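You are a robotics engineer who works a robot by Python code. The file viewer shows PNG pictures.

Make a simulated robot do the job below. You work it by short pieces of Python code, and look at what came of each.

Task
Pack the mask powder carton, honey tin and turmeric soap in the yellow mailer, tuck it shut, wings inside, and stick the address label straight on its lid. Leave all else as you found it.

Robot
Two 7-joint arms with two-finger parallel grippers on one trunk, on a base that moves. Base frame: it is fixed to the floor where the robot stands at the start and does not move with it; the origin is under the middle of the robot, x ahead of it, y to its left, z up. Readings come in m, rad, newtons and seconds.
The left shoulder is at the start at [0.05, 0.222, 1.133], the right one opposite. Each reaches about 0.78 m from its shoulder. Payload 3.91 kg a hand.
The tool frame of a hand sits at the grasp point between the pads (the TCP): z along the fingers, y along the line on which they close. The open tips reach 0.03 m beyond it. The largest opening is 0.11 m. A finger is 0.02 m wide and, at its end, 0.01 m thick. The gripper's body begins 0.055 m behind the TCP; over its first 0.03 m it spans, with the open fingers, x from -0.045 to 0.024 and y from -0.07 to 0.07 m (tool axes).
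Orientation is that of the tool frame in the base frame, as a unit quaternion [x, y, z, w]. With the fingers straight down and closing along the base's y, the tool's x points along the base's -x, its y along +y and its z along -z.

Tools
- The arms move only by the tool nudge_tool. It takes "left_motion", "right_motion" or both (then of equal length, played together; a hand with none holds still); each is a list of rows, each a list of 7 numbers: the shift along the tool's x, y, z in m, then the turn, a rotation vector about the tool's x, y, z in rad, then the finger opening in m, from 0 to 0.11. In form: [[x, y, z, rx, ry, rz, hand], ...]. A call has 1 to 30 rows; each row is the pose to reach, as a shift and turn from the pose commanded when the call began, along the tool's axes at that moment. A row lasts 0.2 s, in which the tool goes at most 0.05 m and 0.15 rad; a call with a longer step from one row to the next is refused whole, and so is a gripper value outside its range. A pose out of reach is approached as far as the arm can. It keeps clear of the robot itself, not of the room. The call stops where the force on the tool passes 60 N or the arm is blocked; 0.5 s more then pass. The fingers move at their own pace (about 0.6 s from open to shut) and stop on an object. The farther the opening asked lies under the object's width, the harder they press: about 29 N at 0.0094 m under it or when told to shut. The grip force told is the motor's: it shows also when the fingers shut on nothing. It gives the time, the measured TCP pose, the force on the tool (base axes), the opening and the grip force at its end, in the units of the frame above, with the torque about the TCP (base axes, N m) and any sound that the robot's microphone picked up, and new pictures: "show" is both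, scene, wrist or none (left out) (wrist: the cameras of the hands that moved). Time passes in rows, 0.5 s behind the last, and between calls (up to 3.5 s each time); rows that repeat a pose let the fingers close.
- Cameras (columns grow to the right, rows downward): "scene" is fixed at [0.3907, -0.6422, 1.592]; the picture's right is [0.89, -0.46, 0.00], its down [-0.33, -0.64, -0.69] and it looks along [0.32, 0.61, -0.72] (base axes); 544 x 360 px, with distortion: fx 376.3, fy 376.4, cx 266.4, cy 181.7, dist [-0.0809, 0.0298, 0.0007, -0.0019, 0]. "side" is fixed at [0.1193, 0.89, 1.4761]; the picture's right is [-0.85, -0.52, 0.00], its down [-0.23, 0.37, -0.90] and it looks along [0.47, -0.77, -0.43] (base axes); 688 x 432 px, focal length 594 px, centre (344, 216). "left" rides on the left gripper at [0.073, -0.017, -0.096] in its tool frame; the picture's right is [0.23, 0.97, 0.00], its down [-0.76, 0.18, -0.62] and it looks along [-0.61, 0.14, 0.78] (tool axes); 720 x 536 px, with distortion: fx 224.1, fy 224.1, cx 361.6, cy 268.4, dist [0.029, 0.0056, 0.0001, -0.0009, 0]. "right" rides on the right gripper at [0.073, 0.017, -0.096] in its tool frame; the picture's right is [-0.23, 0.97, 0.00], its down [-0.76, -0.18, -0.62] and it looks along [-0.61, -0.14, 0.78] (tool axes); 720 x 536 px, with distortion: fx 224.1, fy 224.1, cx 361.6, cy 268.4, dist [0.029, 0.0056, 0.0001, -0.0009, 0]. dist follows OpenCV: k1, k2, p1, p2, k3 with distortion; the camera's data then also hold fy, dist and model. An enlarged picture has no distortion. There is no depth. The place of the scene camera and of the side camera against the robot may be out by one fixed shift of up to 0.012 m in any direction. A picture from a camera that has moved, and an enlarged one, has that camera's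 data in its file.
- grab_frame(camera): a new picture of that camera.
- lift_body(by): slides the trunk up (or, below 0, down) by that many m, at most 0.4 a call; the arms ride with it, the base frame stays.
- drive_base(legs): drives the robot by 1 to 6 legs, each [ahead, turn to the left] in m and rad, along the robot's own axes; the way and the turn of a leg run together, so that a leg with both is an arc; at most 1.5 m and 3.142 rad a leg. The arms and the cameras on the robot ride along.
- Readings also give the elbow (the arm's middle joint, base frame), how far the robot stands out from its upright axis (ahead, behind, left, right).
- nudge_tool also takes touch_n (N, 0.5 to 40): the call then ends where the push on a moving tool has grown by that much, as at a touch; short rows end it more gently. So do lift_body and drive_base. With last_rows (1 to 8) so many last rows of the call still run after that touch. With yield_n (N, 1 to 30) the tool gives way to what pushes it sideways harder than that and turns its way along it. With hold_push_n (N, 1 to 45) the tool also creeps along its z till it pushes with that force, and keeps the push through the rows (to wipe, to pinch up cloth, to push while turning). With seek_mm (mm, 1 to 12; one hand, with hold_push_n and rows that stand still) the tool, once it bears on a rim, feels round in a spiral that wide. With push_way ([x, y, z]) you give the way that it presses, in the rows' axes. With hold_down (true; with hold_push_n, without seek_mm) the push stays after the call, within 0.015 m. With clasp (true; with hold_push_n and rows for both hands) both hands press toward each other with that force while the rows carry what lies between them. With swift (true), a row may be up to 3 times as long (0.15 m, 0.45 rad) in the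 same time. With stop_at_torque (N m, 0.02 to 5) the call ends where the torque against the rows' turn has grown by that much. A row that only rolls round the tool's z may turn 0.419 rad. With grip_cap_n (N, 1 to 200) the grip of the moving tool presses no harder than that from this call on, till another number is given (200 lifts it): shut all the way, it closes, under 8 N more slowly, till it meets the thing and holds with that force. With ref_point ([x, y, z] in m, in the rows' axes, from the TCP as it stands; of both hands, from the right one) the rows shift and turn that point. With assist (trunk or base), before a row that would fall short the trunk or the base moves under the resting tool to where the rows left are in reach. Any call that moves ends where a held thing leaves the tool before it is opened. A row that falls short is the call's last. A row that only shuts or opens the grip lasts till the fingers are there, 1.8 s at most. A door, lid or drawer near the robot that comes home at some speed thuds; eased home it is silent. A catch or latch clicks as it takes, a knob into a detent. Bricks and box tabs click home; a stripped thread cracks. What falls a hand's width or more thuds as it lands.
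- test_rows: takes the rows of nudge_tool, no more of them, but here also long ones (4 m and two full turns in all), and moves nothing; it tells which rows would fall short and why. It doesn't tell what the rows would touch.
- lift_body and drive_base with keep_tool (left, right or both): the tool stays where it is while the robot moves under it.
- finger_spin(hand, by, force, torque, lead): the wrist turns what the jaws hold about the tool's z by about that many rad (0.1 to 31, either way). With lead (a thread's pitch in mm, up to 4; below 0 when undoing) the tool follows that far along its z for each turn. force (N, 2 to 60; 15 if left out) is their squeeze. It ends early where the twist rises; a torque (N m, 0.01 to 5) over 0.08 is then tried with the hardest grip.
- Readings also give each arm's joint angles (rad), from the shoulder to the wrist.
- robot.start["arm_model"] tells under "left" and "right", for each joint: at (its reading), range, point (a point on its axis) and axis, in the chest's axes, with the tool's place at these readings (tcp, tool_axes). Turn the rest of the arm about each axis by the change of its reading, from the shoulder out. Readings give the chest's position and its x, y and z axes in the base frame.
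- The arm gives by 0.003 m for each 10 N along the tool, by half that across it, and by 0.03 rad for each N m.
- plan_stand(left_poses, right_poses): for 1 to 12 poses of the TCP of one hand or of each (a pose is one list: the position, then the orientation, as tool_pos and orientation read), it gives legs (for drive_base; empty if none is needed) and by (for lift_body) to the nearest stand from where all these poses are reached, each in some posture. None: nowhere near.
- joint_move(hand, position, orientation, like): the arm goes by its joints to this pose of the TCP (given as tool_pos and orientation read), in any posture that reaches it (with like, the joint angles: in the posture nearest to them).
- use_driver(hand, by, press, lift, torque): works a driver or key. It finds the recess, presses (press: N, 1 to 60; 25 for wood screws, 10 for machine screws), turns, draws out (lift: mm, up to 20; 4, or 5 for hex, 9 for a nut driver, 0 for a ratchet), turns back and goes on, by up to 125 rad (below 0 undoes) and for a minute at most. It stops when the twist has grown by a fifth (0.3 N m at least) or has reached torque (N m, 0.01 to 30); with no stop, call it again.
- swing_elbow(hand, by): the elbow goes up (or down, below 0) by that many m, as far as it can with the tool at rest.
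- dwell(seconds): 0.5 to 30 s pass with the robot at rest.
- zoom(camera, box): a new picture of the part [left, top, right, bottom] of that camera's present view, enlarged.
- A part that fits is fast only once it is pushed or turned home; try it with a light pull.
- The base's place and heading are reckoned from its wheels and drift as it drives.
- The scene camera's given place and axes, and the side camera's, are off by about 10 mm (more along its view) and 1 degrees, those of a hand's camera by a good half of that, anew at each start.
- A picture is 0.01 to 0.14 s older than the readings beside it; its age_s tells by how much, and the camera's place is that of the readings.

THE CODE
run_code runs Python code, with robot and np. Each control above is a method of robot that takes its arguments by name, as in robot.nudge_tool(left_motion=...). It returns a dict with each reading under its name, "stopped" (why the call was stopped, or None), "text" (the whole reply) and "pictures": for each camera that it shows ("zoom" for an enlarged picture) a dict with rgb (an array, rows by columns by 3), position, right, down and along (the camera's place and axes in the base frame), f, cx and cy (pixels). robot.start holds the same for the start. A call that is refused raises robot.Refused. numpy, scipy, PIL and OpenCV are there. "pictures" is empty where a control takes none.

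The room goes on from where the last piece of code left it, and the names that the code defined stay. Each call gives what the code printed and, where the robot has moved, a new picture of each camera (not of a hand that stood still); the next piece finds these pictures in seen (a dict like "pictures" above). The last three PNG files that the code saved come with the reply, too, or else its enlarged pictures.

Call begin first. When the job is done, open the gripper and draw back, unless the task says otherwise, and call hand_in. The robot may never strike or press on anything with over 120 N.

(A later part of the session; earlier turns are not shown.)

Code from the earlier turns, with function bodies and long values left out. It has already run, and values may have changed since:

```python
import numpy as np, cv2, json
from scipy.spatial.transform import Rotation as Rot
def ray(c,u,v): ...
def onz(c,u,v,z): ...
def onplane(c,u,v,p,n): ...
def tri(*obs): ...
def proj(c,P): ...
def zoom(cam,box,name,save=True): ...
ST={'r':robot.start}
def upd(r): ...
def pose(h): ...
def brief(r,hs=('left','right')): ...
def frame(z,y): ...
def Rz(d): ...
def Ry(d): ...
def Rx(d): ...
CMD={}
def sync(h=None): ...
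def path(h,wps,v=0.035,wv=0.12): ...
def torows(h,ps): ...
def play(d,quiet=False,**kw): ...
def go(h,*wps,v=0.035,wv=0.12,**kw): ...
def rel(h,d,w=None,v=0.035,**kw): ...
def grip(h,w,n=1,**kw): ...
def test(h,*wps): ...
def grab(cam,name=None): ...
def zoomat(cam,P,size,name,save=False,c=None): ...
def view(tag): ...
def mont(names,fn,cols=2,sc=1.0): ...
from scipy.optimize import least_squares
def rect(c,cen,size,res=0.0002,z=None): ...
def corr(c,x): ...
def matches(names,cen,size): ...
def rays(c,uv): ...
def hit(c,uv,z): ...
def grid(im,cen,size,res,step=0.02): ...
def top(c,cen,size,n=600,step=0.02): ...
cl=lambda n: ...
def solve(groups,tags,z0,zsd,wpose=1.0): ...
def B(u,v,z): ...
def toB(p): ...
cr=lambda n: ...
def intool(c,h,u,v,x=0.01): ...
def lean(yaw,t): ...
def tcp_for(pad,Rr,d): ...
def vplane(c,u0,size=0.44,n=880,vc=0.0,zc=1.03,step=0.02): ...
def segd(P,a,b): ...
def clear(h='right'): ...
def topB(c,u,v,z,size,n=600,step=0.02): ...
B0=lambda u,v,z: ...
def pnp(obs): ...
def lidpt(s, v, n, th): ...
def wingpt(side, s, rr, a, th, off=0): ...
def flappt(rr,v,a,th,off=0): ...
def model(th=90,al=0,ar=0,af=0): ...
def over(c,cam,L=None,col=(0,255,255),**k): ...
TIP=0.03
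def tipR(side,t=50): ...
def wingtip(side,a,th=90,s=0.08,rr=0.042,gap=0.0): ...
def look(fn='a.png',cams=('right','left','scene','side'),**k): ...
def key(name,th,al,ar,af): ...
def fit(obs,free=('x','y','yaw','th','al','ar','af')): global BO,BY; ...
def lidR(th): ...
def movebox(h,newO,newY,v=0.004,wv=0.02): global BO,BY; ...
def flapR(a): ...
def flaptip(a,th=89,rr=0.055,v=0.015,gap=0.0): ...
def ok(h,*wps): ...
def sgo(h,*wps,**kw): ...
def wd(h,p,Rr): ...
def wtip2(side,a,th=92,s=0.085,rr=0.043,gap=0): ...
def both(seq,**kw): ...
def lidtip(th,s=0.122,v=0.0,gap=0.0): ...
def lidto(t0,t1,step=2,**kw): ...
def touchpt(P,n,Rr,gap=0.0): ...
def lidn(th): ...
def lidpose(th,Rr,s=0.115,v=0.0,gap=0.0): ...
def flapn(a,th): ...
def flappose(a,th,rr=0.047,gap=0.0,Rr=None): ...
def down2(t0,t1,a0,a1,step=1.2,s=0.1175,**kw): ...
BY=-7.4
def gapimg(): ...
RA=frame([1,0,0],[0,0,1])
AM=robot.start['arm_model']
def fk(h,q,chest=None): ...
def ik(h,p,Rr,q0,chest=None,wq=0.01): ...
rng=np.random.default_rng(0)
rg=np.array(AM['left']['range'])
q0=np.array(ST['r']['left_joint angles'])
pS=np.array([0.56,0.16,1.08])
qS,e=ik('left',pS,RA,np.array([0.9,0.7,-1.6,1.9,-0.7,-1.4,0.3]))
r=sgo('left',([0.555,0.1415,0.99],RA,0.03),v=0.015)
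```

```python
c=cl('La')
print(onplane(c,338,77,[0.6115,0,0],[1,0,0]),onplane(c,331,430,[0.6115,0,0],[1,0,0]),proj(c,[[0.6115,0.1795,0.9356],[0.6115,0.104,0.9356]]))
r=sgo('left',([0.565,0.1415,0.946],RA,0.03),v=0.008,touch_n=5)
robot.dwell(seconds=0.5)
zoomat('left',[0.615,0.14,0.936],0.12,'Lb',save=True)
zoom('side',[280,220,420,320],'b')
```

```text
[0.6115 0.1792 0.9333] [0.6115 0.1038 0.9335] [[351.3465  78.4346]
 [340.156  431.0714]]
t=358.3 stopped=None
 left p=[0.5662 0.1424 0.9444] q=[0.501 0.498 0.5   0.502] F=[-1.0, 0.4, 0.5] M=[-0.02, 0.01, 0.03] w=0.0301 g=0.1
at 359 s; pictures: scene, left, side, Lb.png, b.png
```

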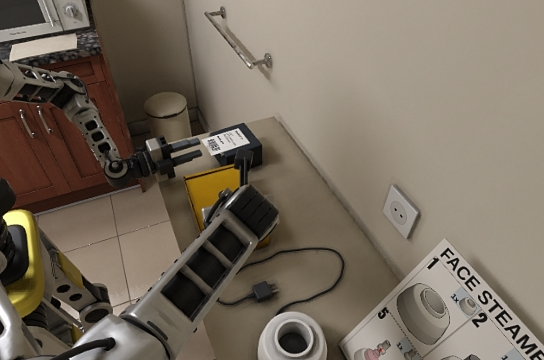

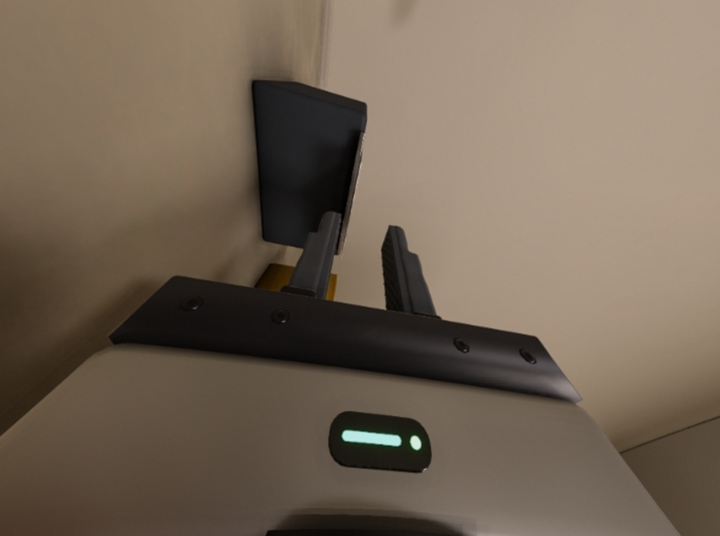

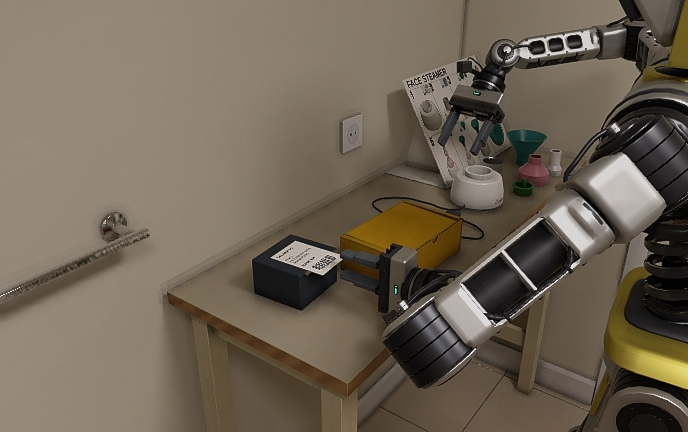

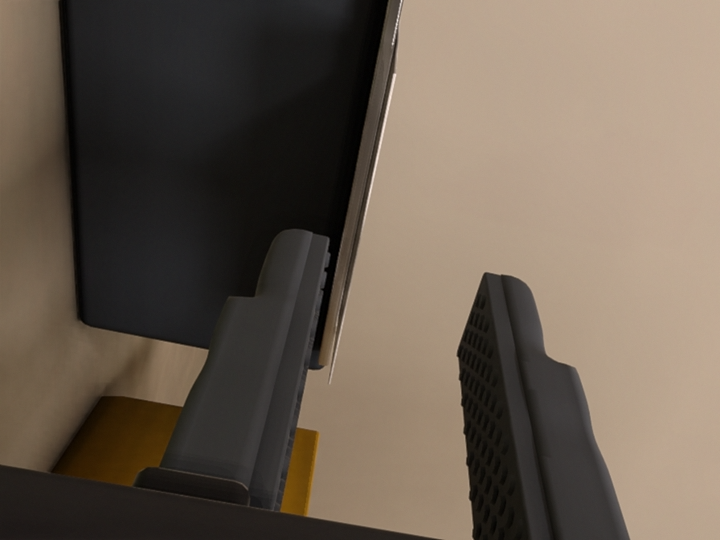

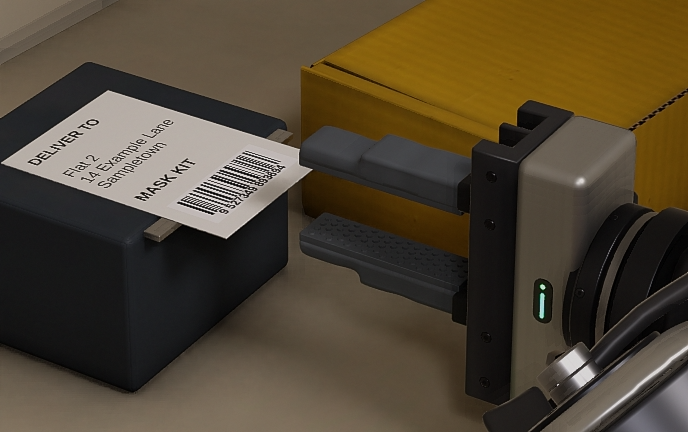

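```python
cb=cl('Lb')
print(onplane(cb,395,73,[0.6115,0,0],[1,0,0]),onplane(cb,330,383,[0.6115,0,0],[1,0,0]))
print(tri((cl('La'),338,77),(cb,395,73)),tri((cl('La'),331,430),(cb,330,383)))
RA2=Ry(1.5)*RA
r=sgo('left',(tcp_for([0.600,0.1415,0.9345],RA2,TIP),RA2,0.024),v=0.002,touch_n=4)
r=sgo('left',(tcp_for([0.6255,0.1415,0.9345],RA2,TIP),RA2,0.024),v=0.003,touch_n=3)
robot.dwell(seconds=0.5)
zoomat('left',[0.615,0.14,0.936],0.07,'Lc',save=True)
zoom('side',[280,220,420,320],'b')
```

```text
[0.6115 0.1797 0.9342] [0.6115 0.1051 0.9344]
(array([0.6084, 0.1802, 0.9341]), [0.0003, 0.0003]) (array([0.609 , 0.1063, 0.9343]), [0.0006, 0.0006])
t=360.4 stopped=None
 left p=[0.57   0.1405 0.9349] q=[0.507 0.509 0.493 0.491] F=[-0.2, 0.0, 0.5] M=[0.02, -0.02, 0.0] w=0.0239 g=0.1
t=362.6 stopped=None
 left p=[0.5963 0.1422 0.9372] q=[0.506 0.509 0.493 0.492] F=[0.3, -0.1, 0.1] M=[-0.04, 0.0, 0.02] w=0.0239 g=0.0
at 363 s; pictures: scene, left, side, Lc.png, b.png
```

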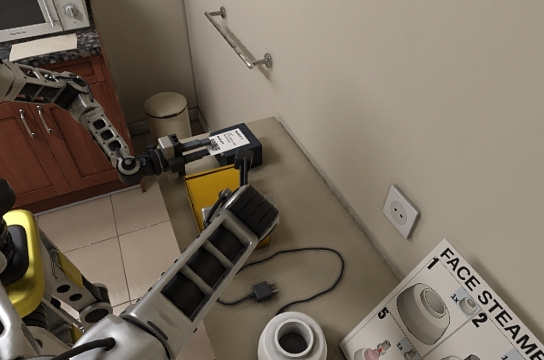

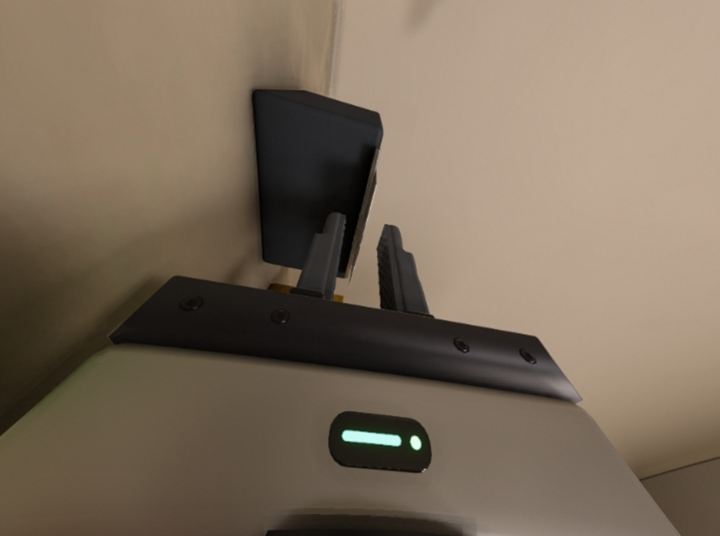

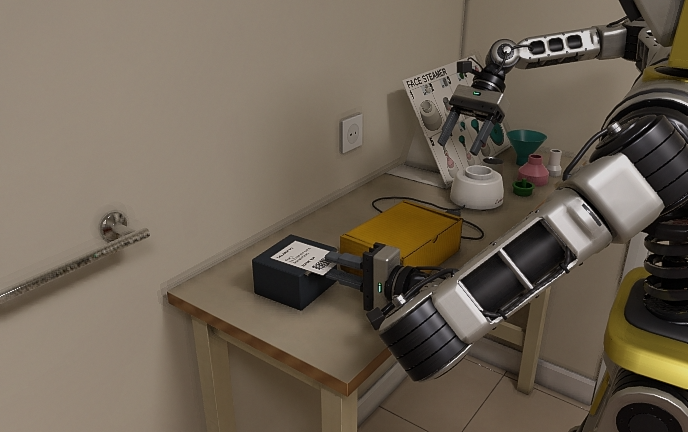

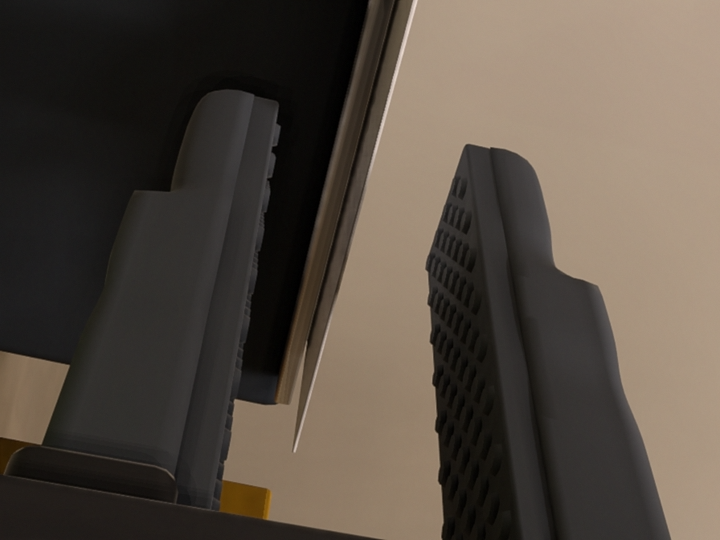

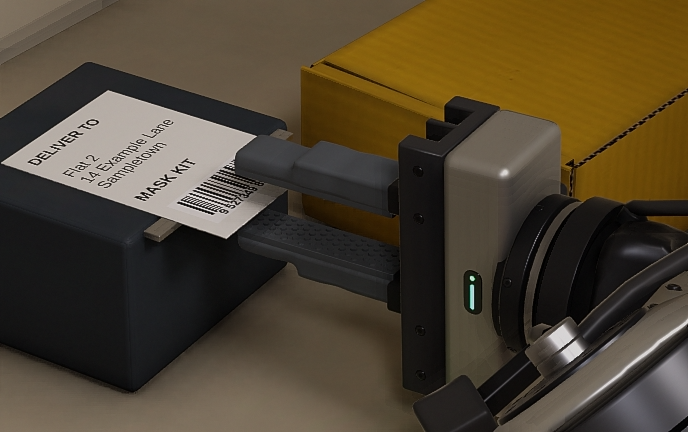

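```python
r=grip('left',0.0,3,grip_cap_n=200)
for k in range(3):
    r=rel('left',[-0.003,0,0.001],v=0.0015,quiet=True,touch_n=8); r=upd(robot.dwell(seconds=0.5)); print(pose('left')[0],r['left_mean force'],r['left_moment'],r['left_gripper_width'])
zoom('side',[240,215,400,325],'b')
zoomat('left',[0.63,0.14,0.936],0.12,'Lc',save=True)
```

```text
t=364.1 stopped=None
 left p=[0.5962 0.1422 0.9377] q=[0.505 0.508 0.494 0.492] F=[-0.3, -0.3, 1.2] M=[-0.01, -0.14, -0.02] w=0.0000 g=27.2
[0.5933 0.1407 0.9369] [0.26, 0.16, 0.35] [0.04, -0.09, -0.01] 0.0
[0.5901 0.142  0.9379] [-0.17, 0.29, 0.33] [0.01, -0.04, 0.02] 0.0
[0.5878 0.1413 0.9383] [-0.05, 0.08, 0.09] [0.0, -0.01, 0.03] 0.0
at 369 s; pictures: scene, left, side, b.png, Lc.png
```

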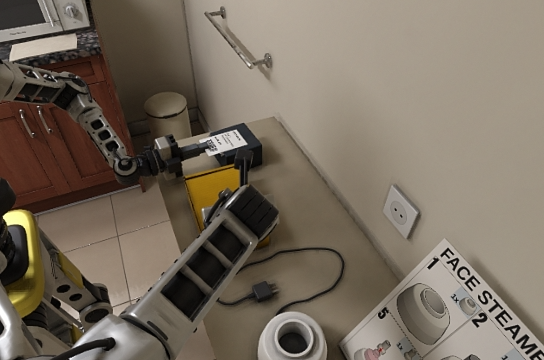

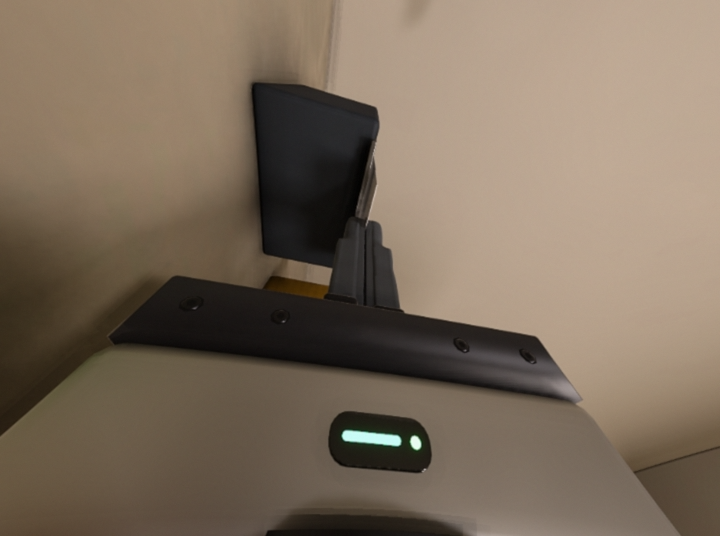

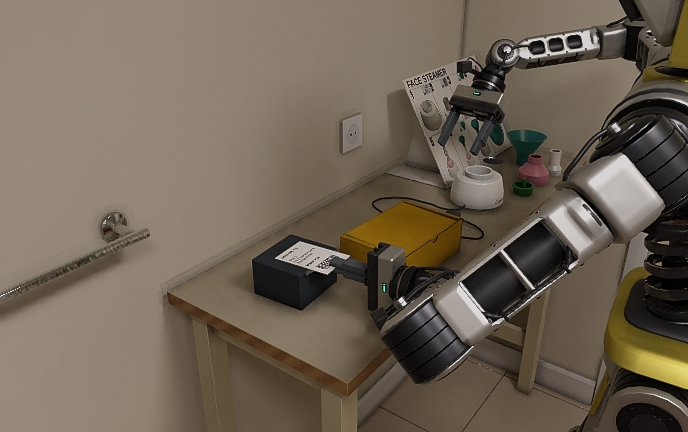

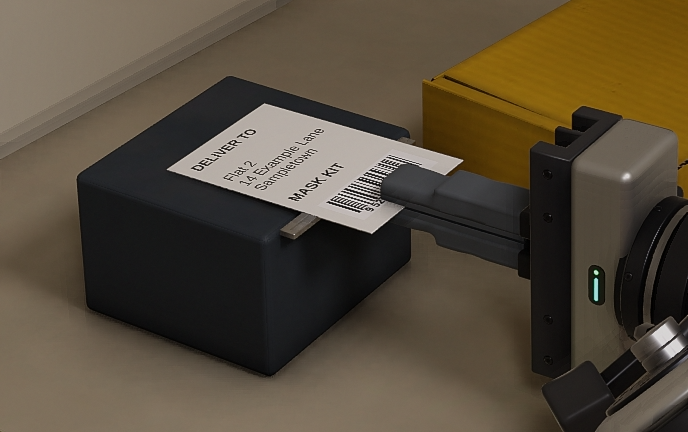

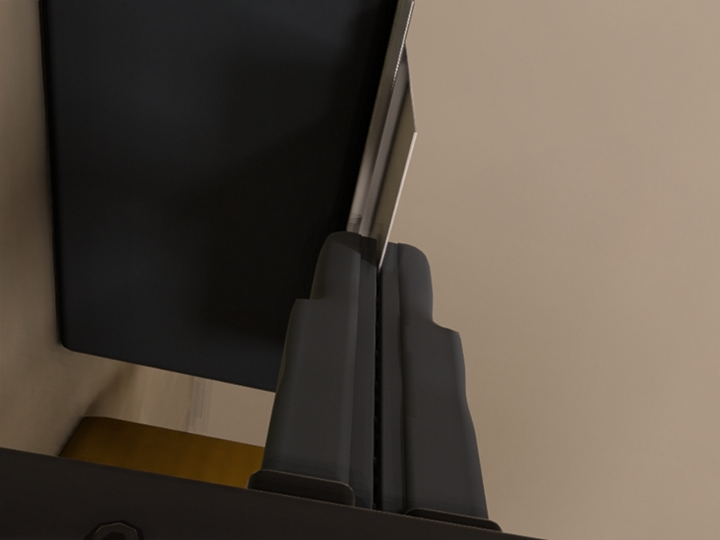

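```python
r=rel('left',[-0.015,0,0.025],v=0.004,touch_n=6)
zoom('side',[240,200,420,320],'b')
r=rel('left',[-0.02,0,0.04],v=0.006,touch_n=6)
robot.dwell(seconds=1)
zoom('side',[260,180,440,300],'c')
zoomat('left',pose('left')[0]+[0.07,0,-0.01],0.16,'Lc',save=True)
```

```text
t=370.5 stopped=None
 left p=[0.5715 0.1425 0.9637] q=[0.508 0.506 0.492 0.494] F=[0.5, 0.0, 0.0] M=[0.04, -0.01, 0.02] w=0.0000 g=26.9
t=372.7 stopped=None
 left p=[0.5526 0.141  1.002 ] q=[0.507 0.506 0.492 0.495] F=[0.2, 0.0, 0.0] M=[0.02, -0.01, 0.03] w=0.0000 g=27.2
at 374 s; pictures: scene, left, side, b.png, c.png, Lc.png
```

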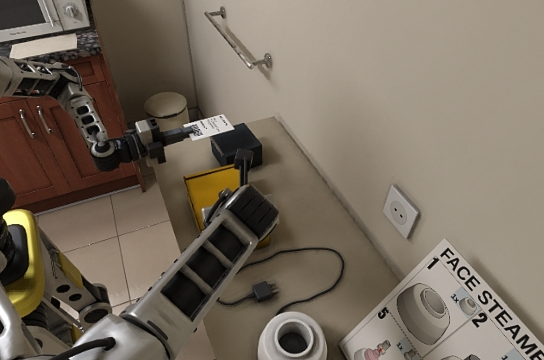

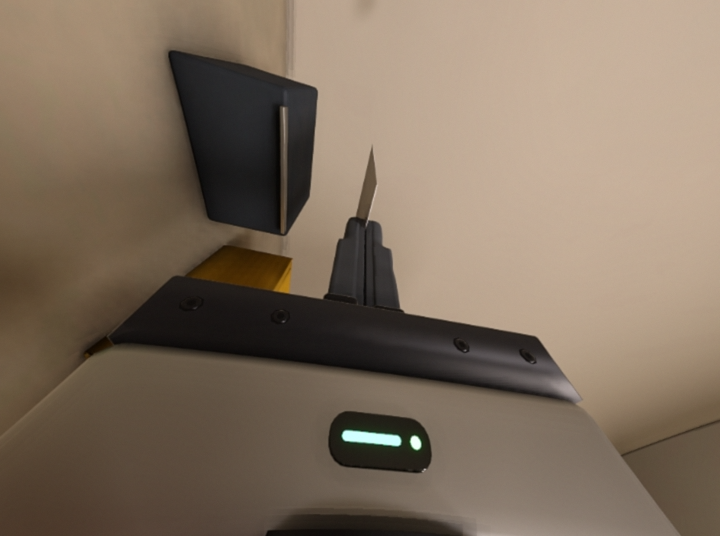

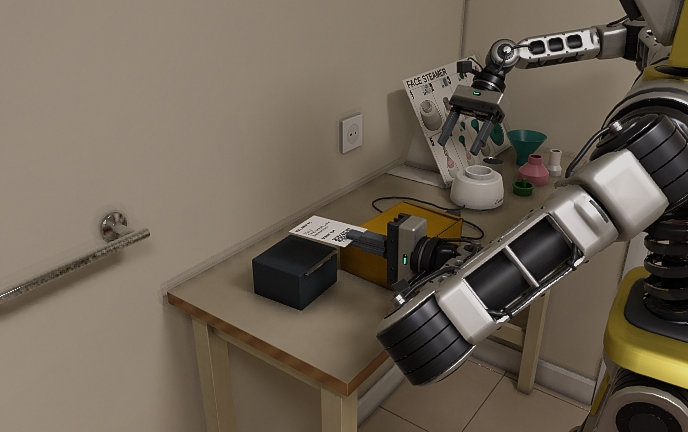

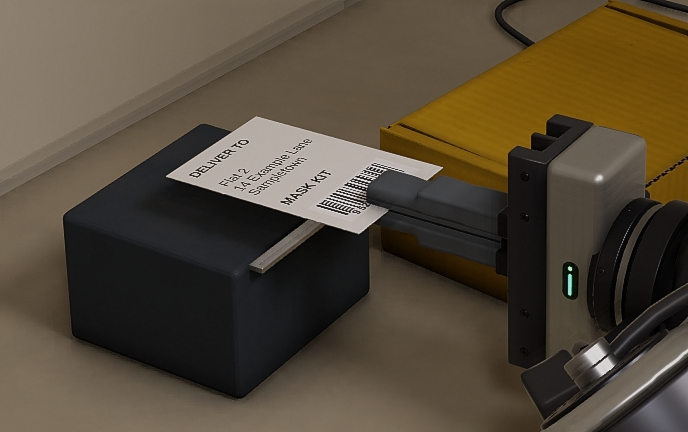

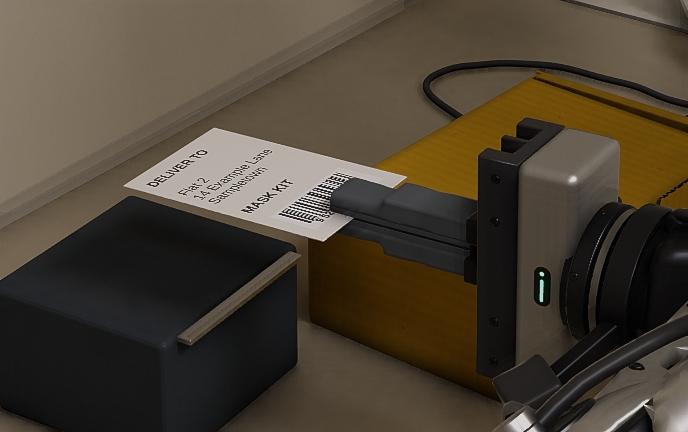

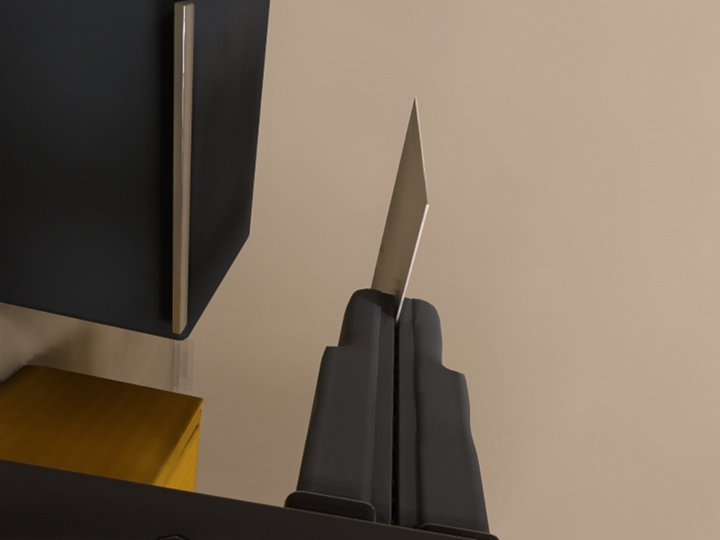

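```python
RO=tipR(-1,28)
r=sgo('right',(tcp_for(B(0.09,-0.04,1.03),RO,TIP),RO,0.0),v=0.02,grip_cap_n=15)
robot.dwell(seconds=0.5)
c=grab('right','Rbox')
H={}
for u in (0.122,0.04):
    r=sgo('right',(tcp_for(B(u,0,0.96),RO,TIP),RO),v=0.015,quiet=True)
    r=sgo('right',(tcp_for(B(u,0,0.932),RO,TIP),RO),v=0.001,touch_n=2.5)
    p,Rr=pose('right'); tip=p+Rr.apply([0,0,TIP]); H[u]=tip[2]-0.01*np.sin(np.radians(28)); print(u,toB(tip),H[u])
    r=rel('right',[0,0,0.02],v=0.01,quiet=True)
r=sgo('right',(tcp_for(B(0.10,-0.03,1.03),RO,TIP),RO),v=0.02)
robot.dwell(seconds=0.5)
zoomat('right',B(0.07,0,0.94),0.26,'Rbox2')
mont([topB(cr('Rbox2'),0.07,0,0.941,0.26,900)],'a.png',1)
```

```text
t=375.6 stopped=None
 right p=[ 0.5801 -0.1159  1.0566] q=[ 0.729  0.641  0.181 -0.161] F=[0.3, -0.1, 0.0] M=[0.0, 0.01, -0.02] w=0.0249 g=0.5
t=382.9 stopped=stopped in row 22 (right hand): the force on the tool changed by as much as was asked; the commanded pose now lies on the row's line, as far along as the tool got
 right p=[ 0.619  -0.078   0.9685] q=[ 0.729  0.641  0.18  -0.162] F=[-0.2, 0.4, -0.7] M=[-0.01, 0.0, 0.0] w=0.0000 g=21.5
0.122 [0.1195 0.0004 0.942 ] 0.9373205286461723
t=390.5 stopped=stopped in row 23 (right hand): the force on the tool changed by as much as was asked; the commanded pose now lies on the row's line, as far along as the tool got
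 right p=[ 0.5411 -0.0688  0.9651] q=[ 0.728  0.642  0.183 -0.158] F=[-0.5, 0.5, 0.7] M=[-0.01, 0.02, 0.0] w=0.0000 g=21.0
0.04 [ 0.0413 -0.0005  0.9386] 0.933910357822997
t=393.4 stopped=None
 right p=[ 0.5967 -0.1068  1.0544] q=[ 0.728  0.642  0.183 -0.158] F=[0.2, -0.2, -1.1] M=[0.03, 0.0, 0.01] w=0.0000 g=21.2
at 394 s; pictures: scene, right, side, a.png
```

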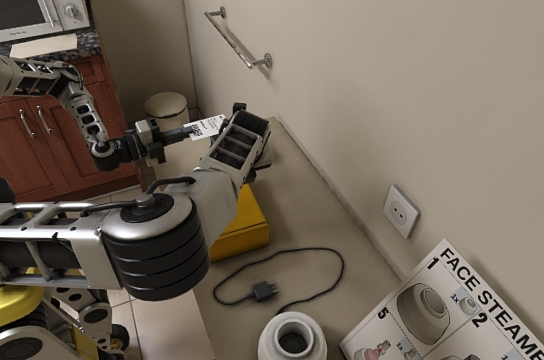

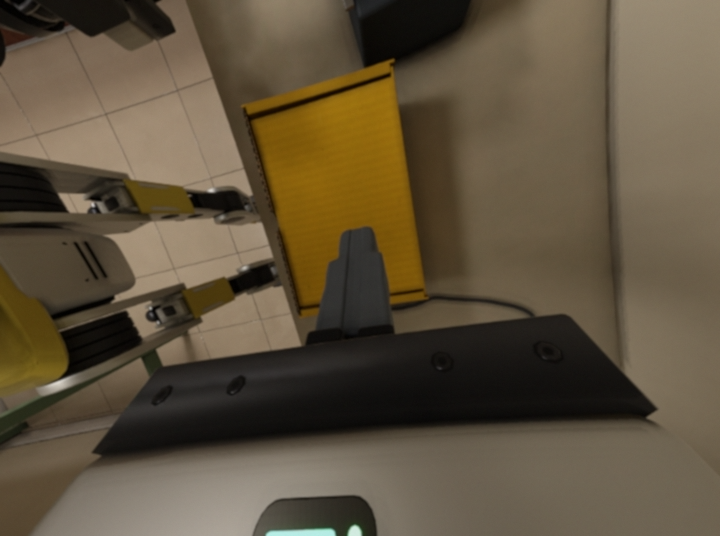

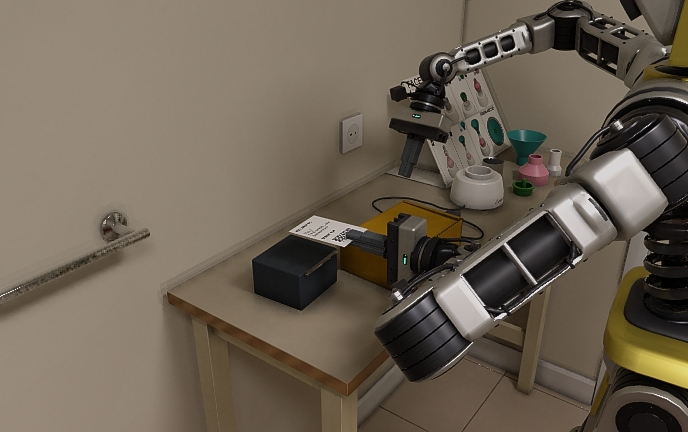

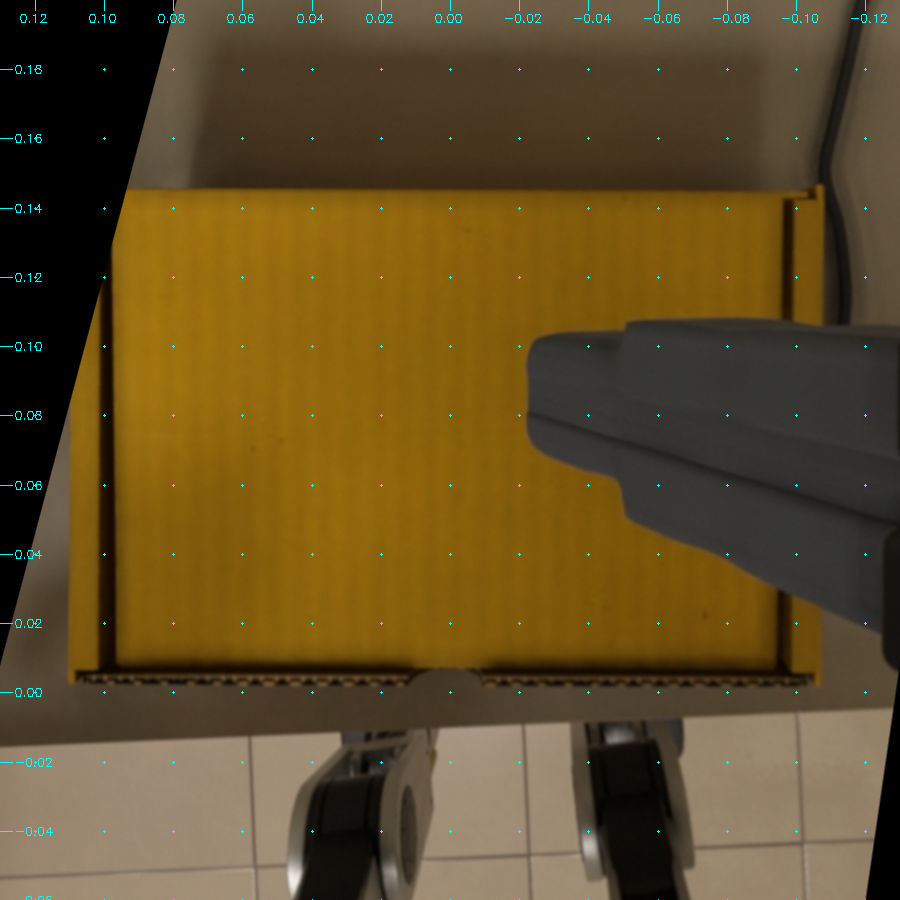

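```python
BO=B(0.0,0.001,0);BY=-7.65
TL=8.5
RLb=Rz(BY)*Ry(TL)*RA
FAR=TIP+0.0985
def labpose(u,v,z,Rr=None): 
    Rr=Rr or RLb; return (tcp_for(B(u,v,z),Rr,FAR),Rr)
r=sgo('right',(tcp_for(B(0.11,-0.07,1.03),RO,TIP),RO),v=0.02,quiet=True)
r=sgo('left',([0.50,0.12,1.01],Rz(-3)*Ry(4)*RA),labpose(0.132,0.0,0.985),v=0.015)
r=sgo('left',labpose(0.132,0.0,0.955),v=0.006);print(r['left_joint angles'],r['left_elbow'])
robot.dwell(seconds=0.6)
zoomat('right',B(0.07,0,0.95),0.2,'Rl')
def topP(c,p0,Rr,u,v,size,n=700,step=0.02):
    # rectify on the label's plane, shown in box coordinates
    res=size/n; g=(np.arange(n)-n/2)*res; X,Y=np.meshgrid(g,g)
    P=BO+Rz(BY).apply(np.stack([u-Y.ravel(),v-X.ravel(),np.zeros(X.size)],1)); nn=Rr.apply([0,1,0])
    P[:,2]=p0[2]-((P[:,:2]-p0[:2])@nn[:2])/nn[2]
    uv=proj(c,P).reshape(n,n,2).astype(np.float32)
    return grid(cv2.remap(c['rgb'],uv[...,0],uv[...,1],cv2.INTER_LINEAR),[u,v],size,res,step)
mont([topP(cr('Rl'),*pose('left'),0.07,0,0.2),topB(cr('Rl'),0.07,0,0.939,0.2,700)],'a.png')
zoomat('left',B(0.08,0,0.95),0.14,'b',save=True)
```

```text
t=398.5 stopped=None
 left p=[ 0.5085 -0.0493  1.0039] q=[0.572 0.498 0.429 0.491] F=[0.6, -0.4, -0.1] M=[0.01, -0.02, 0.02] w=0.0000 g=26.9
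t=399.9 stopped=None
 left p=[ 0.5061 -0.0488  0.9744] q=[0.572 0.498 0.429 0.492] F=[0.2, -0.3, -0.2] M=[-0.03, 0.02, -0.01] w=0.0000 g=27.2
[0.705, 0.202, -1.677, 1.874, -0.742, -1.576, -0.012] [0.35, 0.2637, 1.0149]
at 400 s; pictures: scene, right, left, side, a.png, b.png
```

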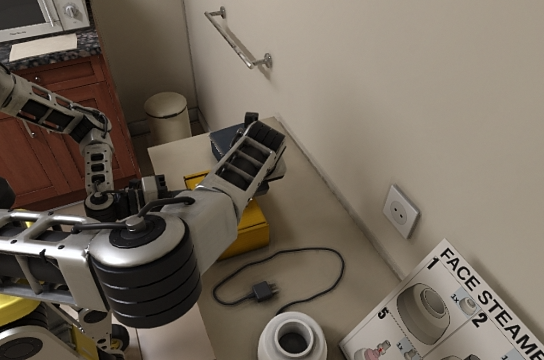

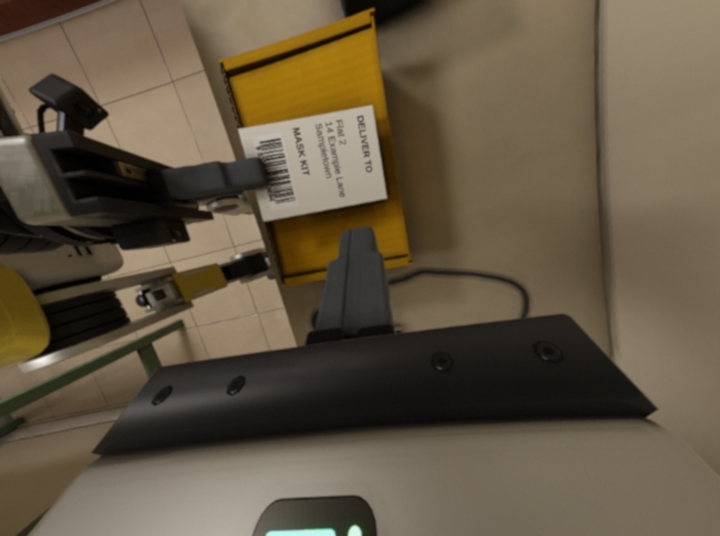

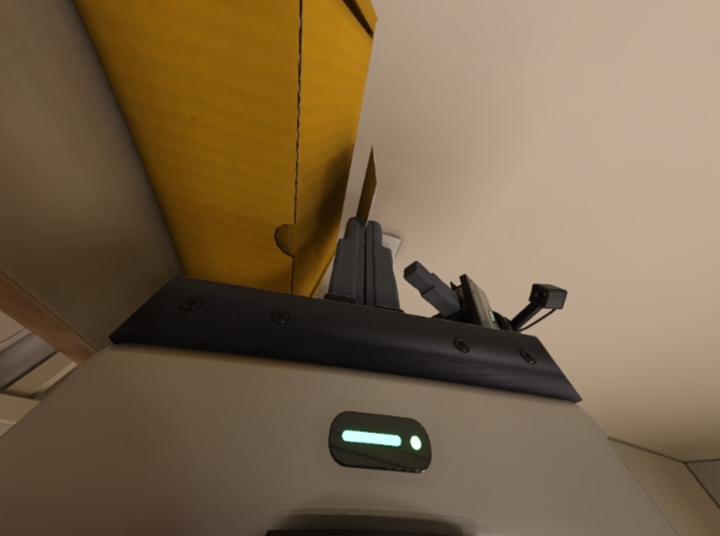

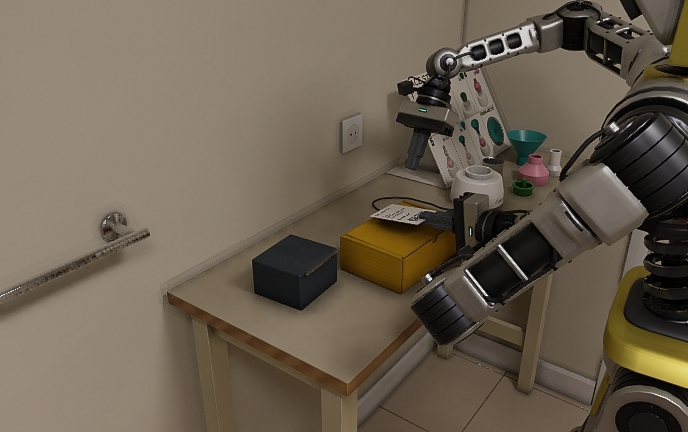

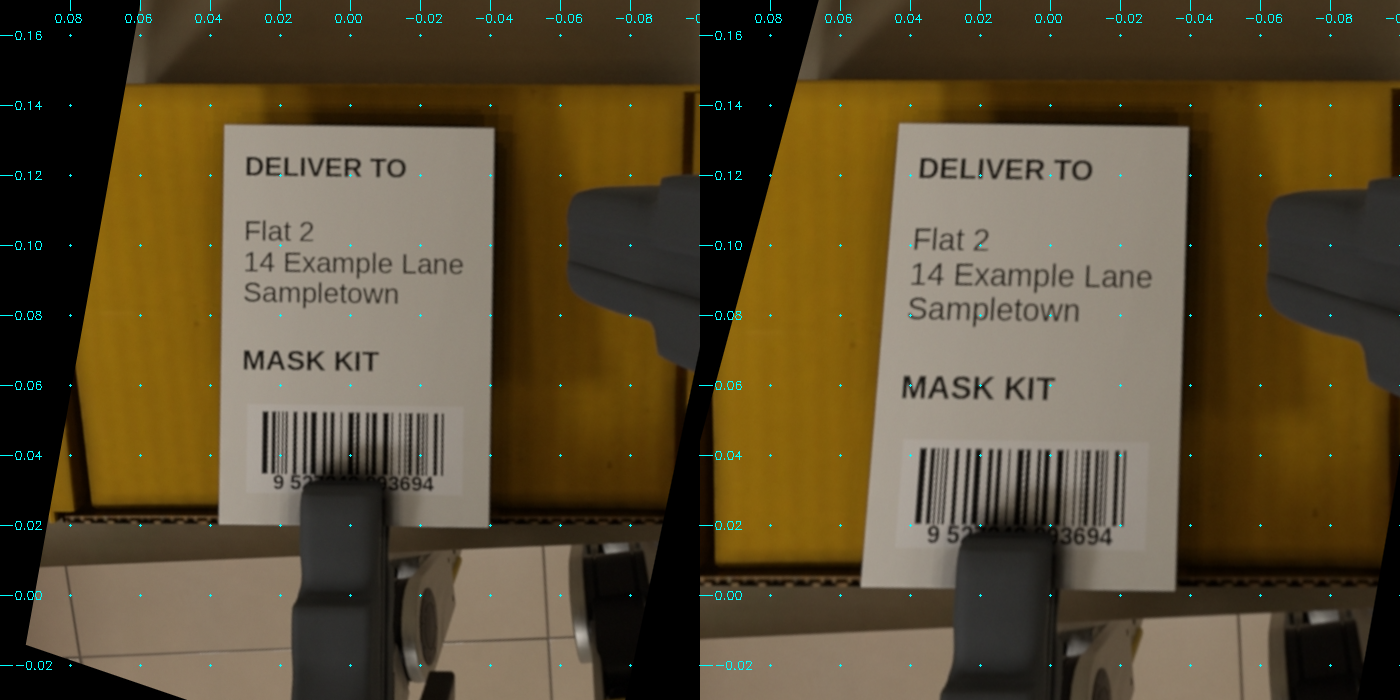

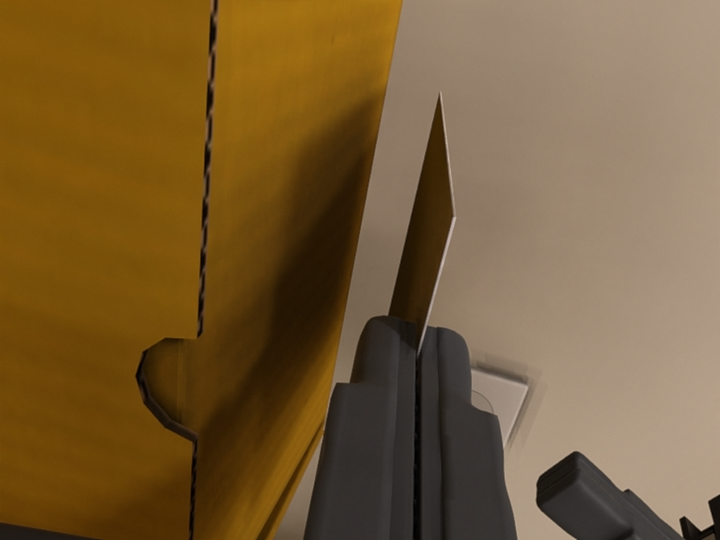

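```python
RLb=Rz(BY+0.5)*Ry(TL)*RA
r=sgo('left',labpose(0.1315,0.001,0.944),v=0.003,touch_n=3)
r=upd(robot.dwell(seconds=0.6));print(r['left_mean force'],r['left_moment'])
i1=zoomat('left',B(0.08,0,0.945),0.14,'t')['rgb']; j1=zoomat('side',B(0.07,0,0.945),0.14,'t')['rgb']
r=sgo('left',labpose(0.1315,0.001,0.9385),v=0.001,touch_n=2)
r=upd(robot.dwell(seconds=0.6));print(r['left_mean force'],r['left_moment'])
i2=zoomat('left',B(0.08,0,0.945),0.14,'t')['rgb']; j2=zoomat('side',B(0.07,0,0.945),0.14,'t')['rgb']
mont([i1,j1,i2,j2],'a.png')
```

```text
t=401.8 stopped=None
 left p=[ 0.5071 -0.0475  0.9636] q=[0.569 0.5   0.432 0.489] F=[0.1, 0.5, 1.1] M=[0.01, 0.02, 0.04] w=0.0000 g=27.4
[-0.29, 0.24, 0.2] [0.03, -0.02, -0.01]
t=403.8 stopped=None
 left p=[ 0.5071 -0.0487  0.9575] q=[0.569 0.501 0.431 0.489] F=[0.4, 1.0, 1.1] M=[-0.01, 0.02, 0.02] w=0.0000 g=27.0
[0.05, -0.03, -0.1] [0.04, -0.01, -0.05]
at 404 s; pictures: scene, left, side, a.png
```

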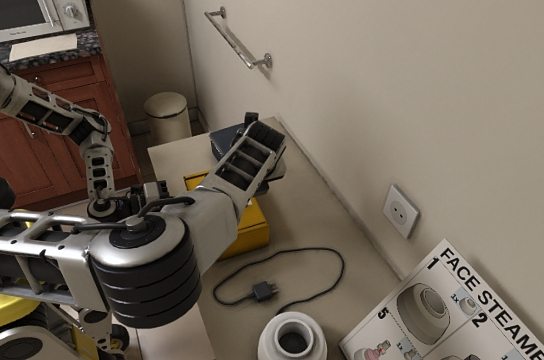

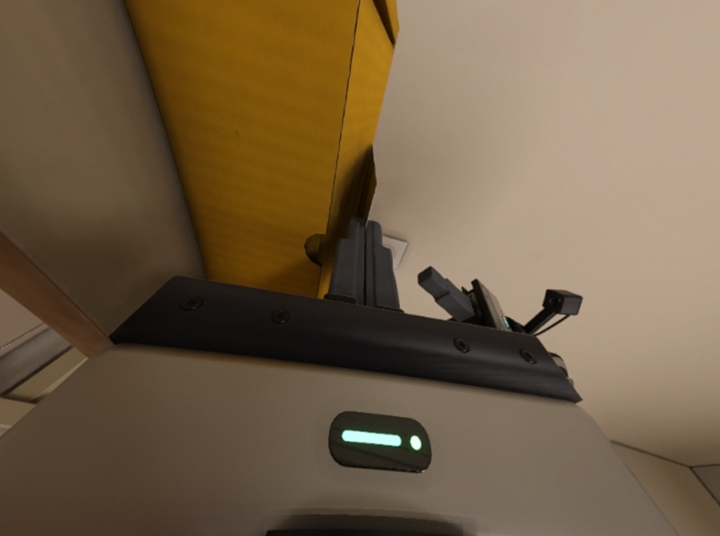

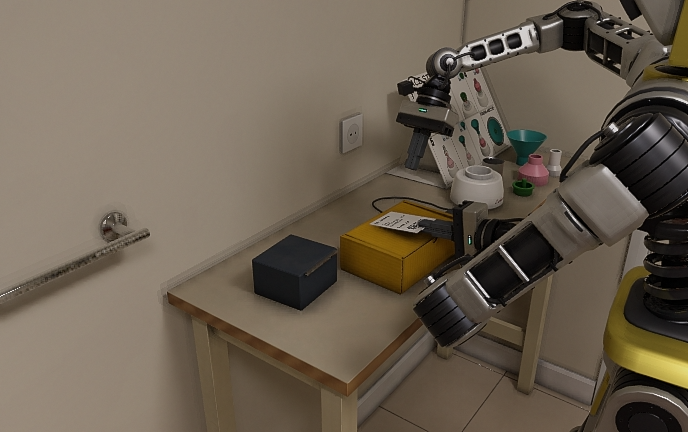

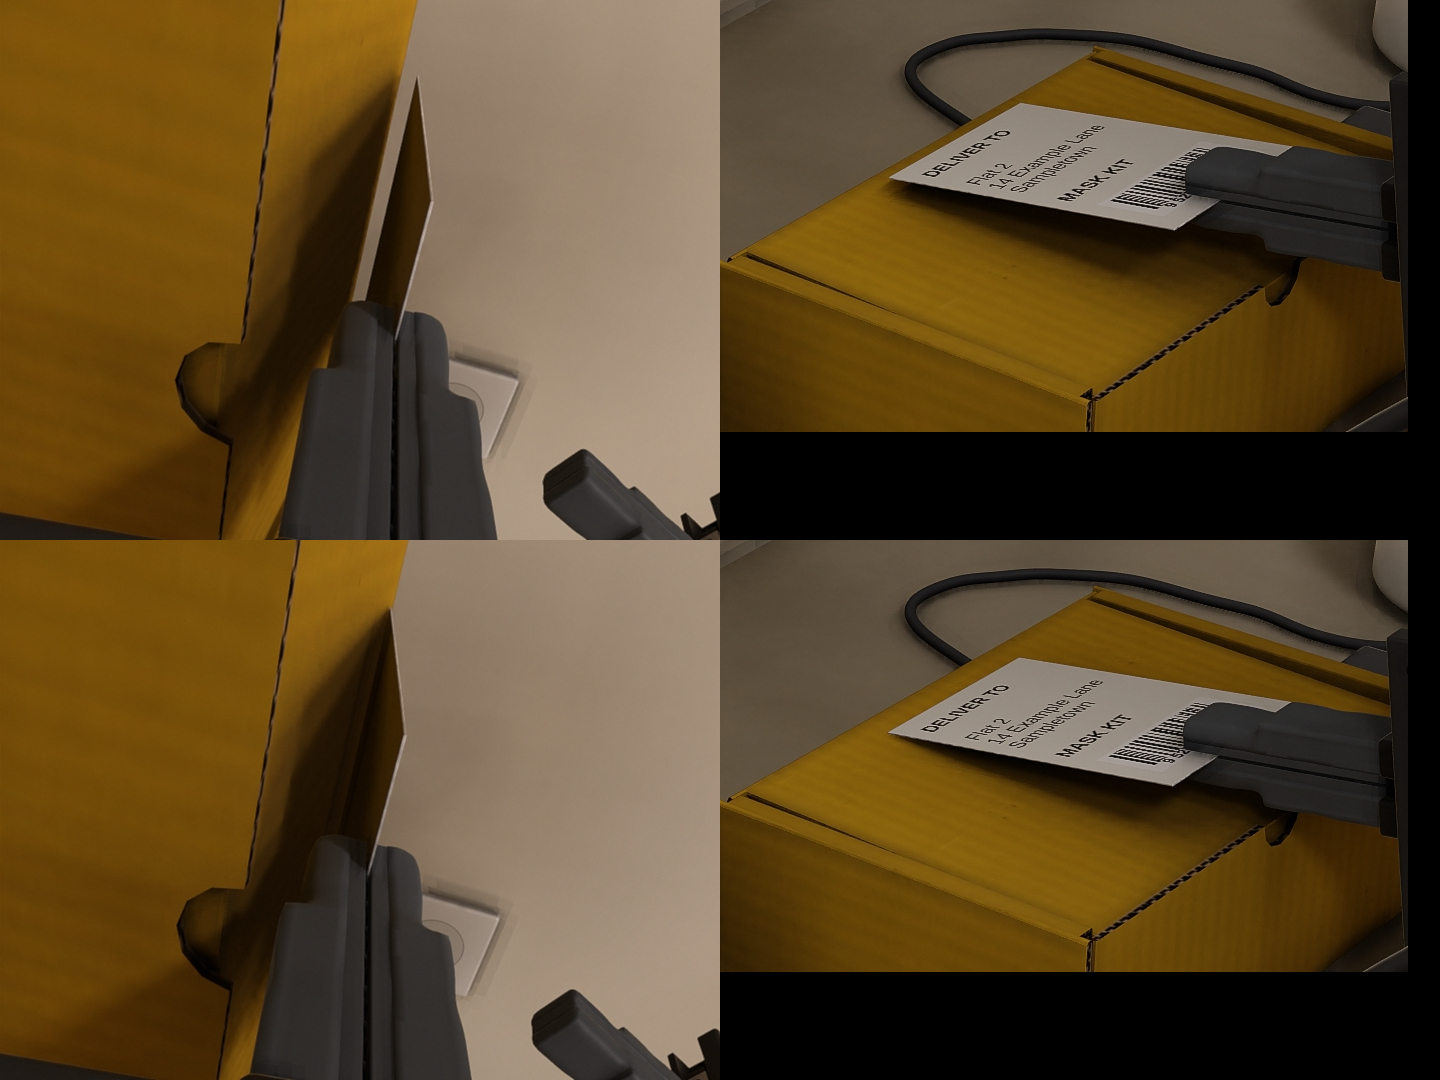

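```python
RO=tipR(-1,20)
r=sgo('right',(tcp_for(B(0.128,0.003,0.965),RO,TIP),RO),v=0.012)
r=sgo('right',(tcp_for(B(0.128,0.003,0.936),RO,TIP),RO),v=0.001,touch_n=3);brief(r,['left'])
print(toB(pose('right')[0]+pose('right')[1].apply([0,0,TIP])))
r=rel('right',[0,0,-0.001],quiet=True)
r=upd(robot.dwell(seconds=0.6));print(r['left_mean force'],r['left_moment'],r['right_mean force'])
i2=zoomat('left',B(0.08,0,0.945),0.14,'t')['rgb']; j2=zoomat('side',B(0.07,0,0.945),0.14,'t')['rgb']
mont([i2,j2],'a.png')
```

```text
t=406.8 stopped=None
 right p=[ 0.6268 -0.0746  0.994 ] q=[ 0.743  0.646  0.134 -0.115] F=[1.1, -0.2, 0.0] M=[-0.01, -0.02, -0.02] w=0.0000 g=20.7
t=412.3 stopped=stopped in row 25 (right hand): the force on the tool changed by as much as was asked; the commanded pose now lies on the row's line, as far along as the tool got
 right p=[ 0.6274 -0.074   0.9716] q=[ 0.743  0.646  0.134 -0.114] F=[0.9, 0.6, 0.6] M=[0.01, 0.0, -0.01] w=0.0000 g=21.0
t=412.3 stopped=stopped in row 25 (right hand): the force on the tool changed by as much as was asked; the commanded pose now lies on the row's line, as far along as the tool got
 left p=[ 0.5072 -0.0487  0.9576] q=[0.57  0.5   0.431 0.489] F=[-0.2, 0.4, -0.5] M=[0.0, 0.03, -0.02] w=0.0000 g=27.9
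[0.1277 0.0013 0.9435]
[-0.32, 0.04, 0.14] [0.04, -0.01, 0.0] [0.17, 0.4, 0.55]
at 413 s; pictures: scene, right, side, a.png
```

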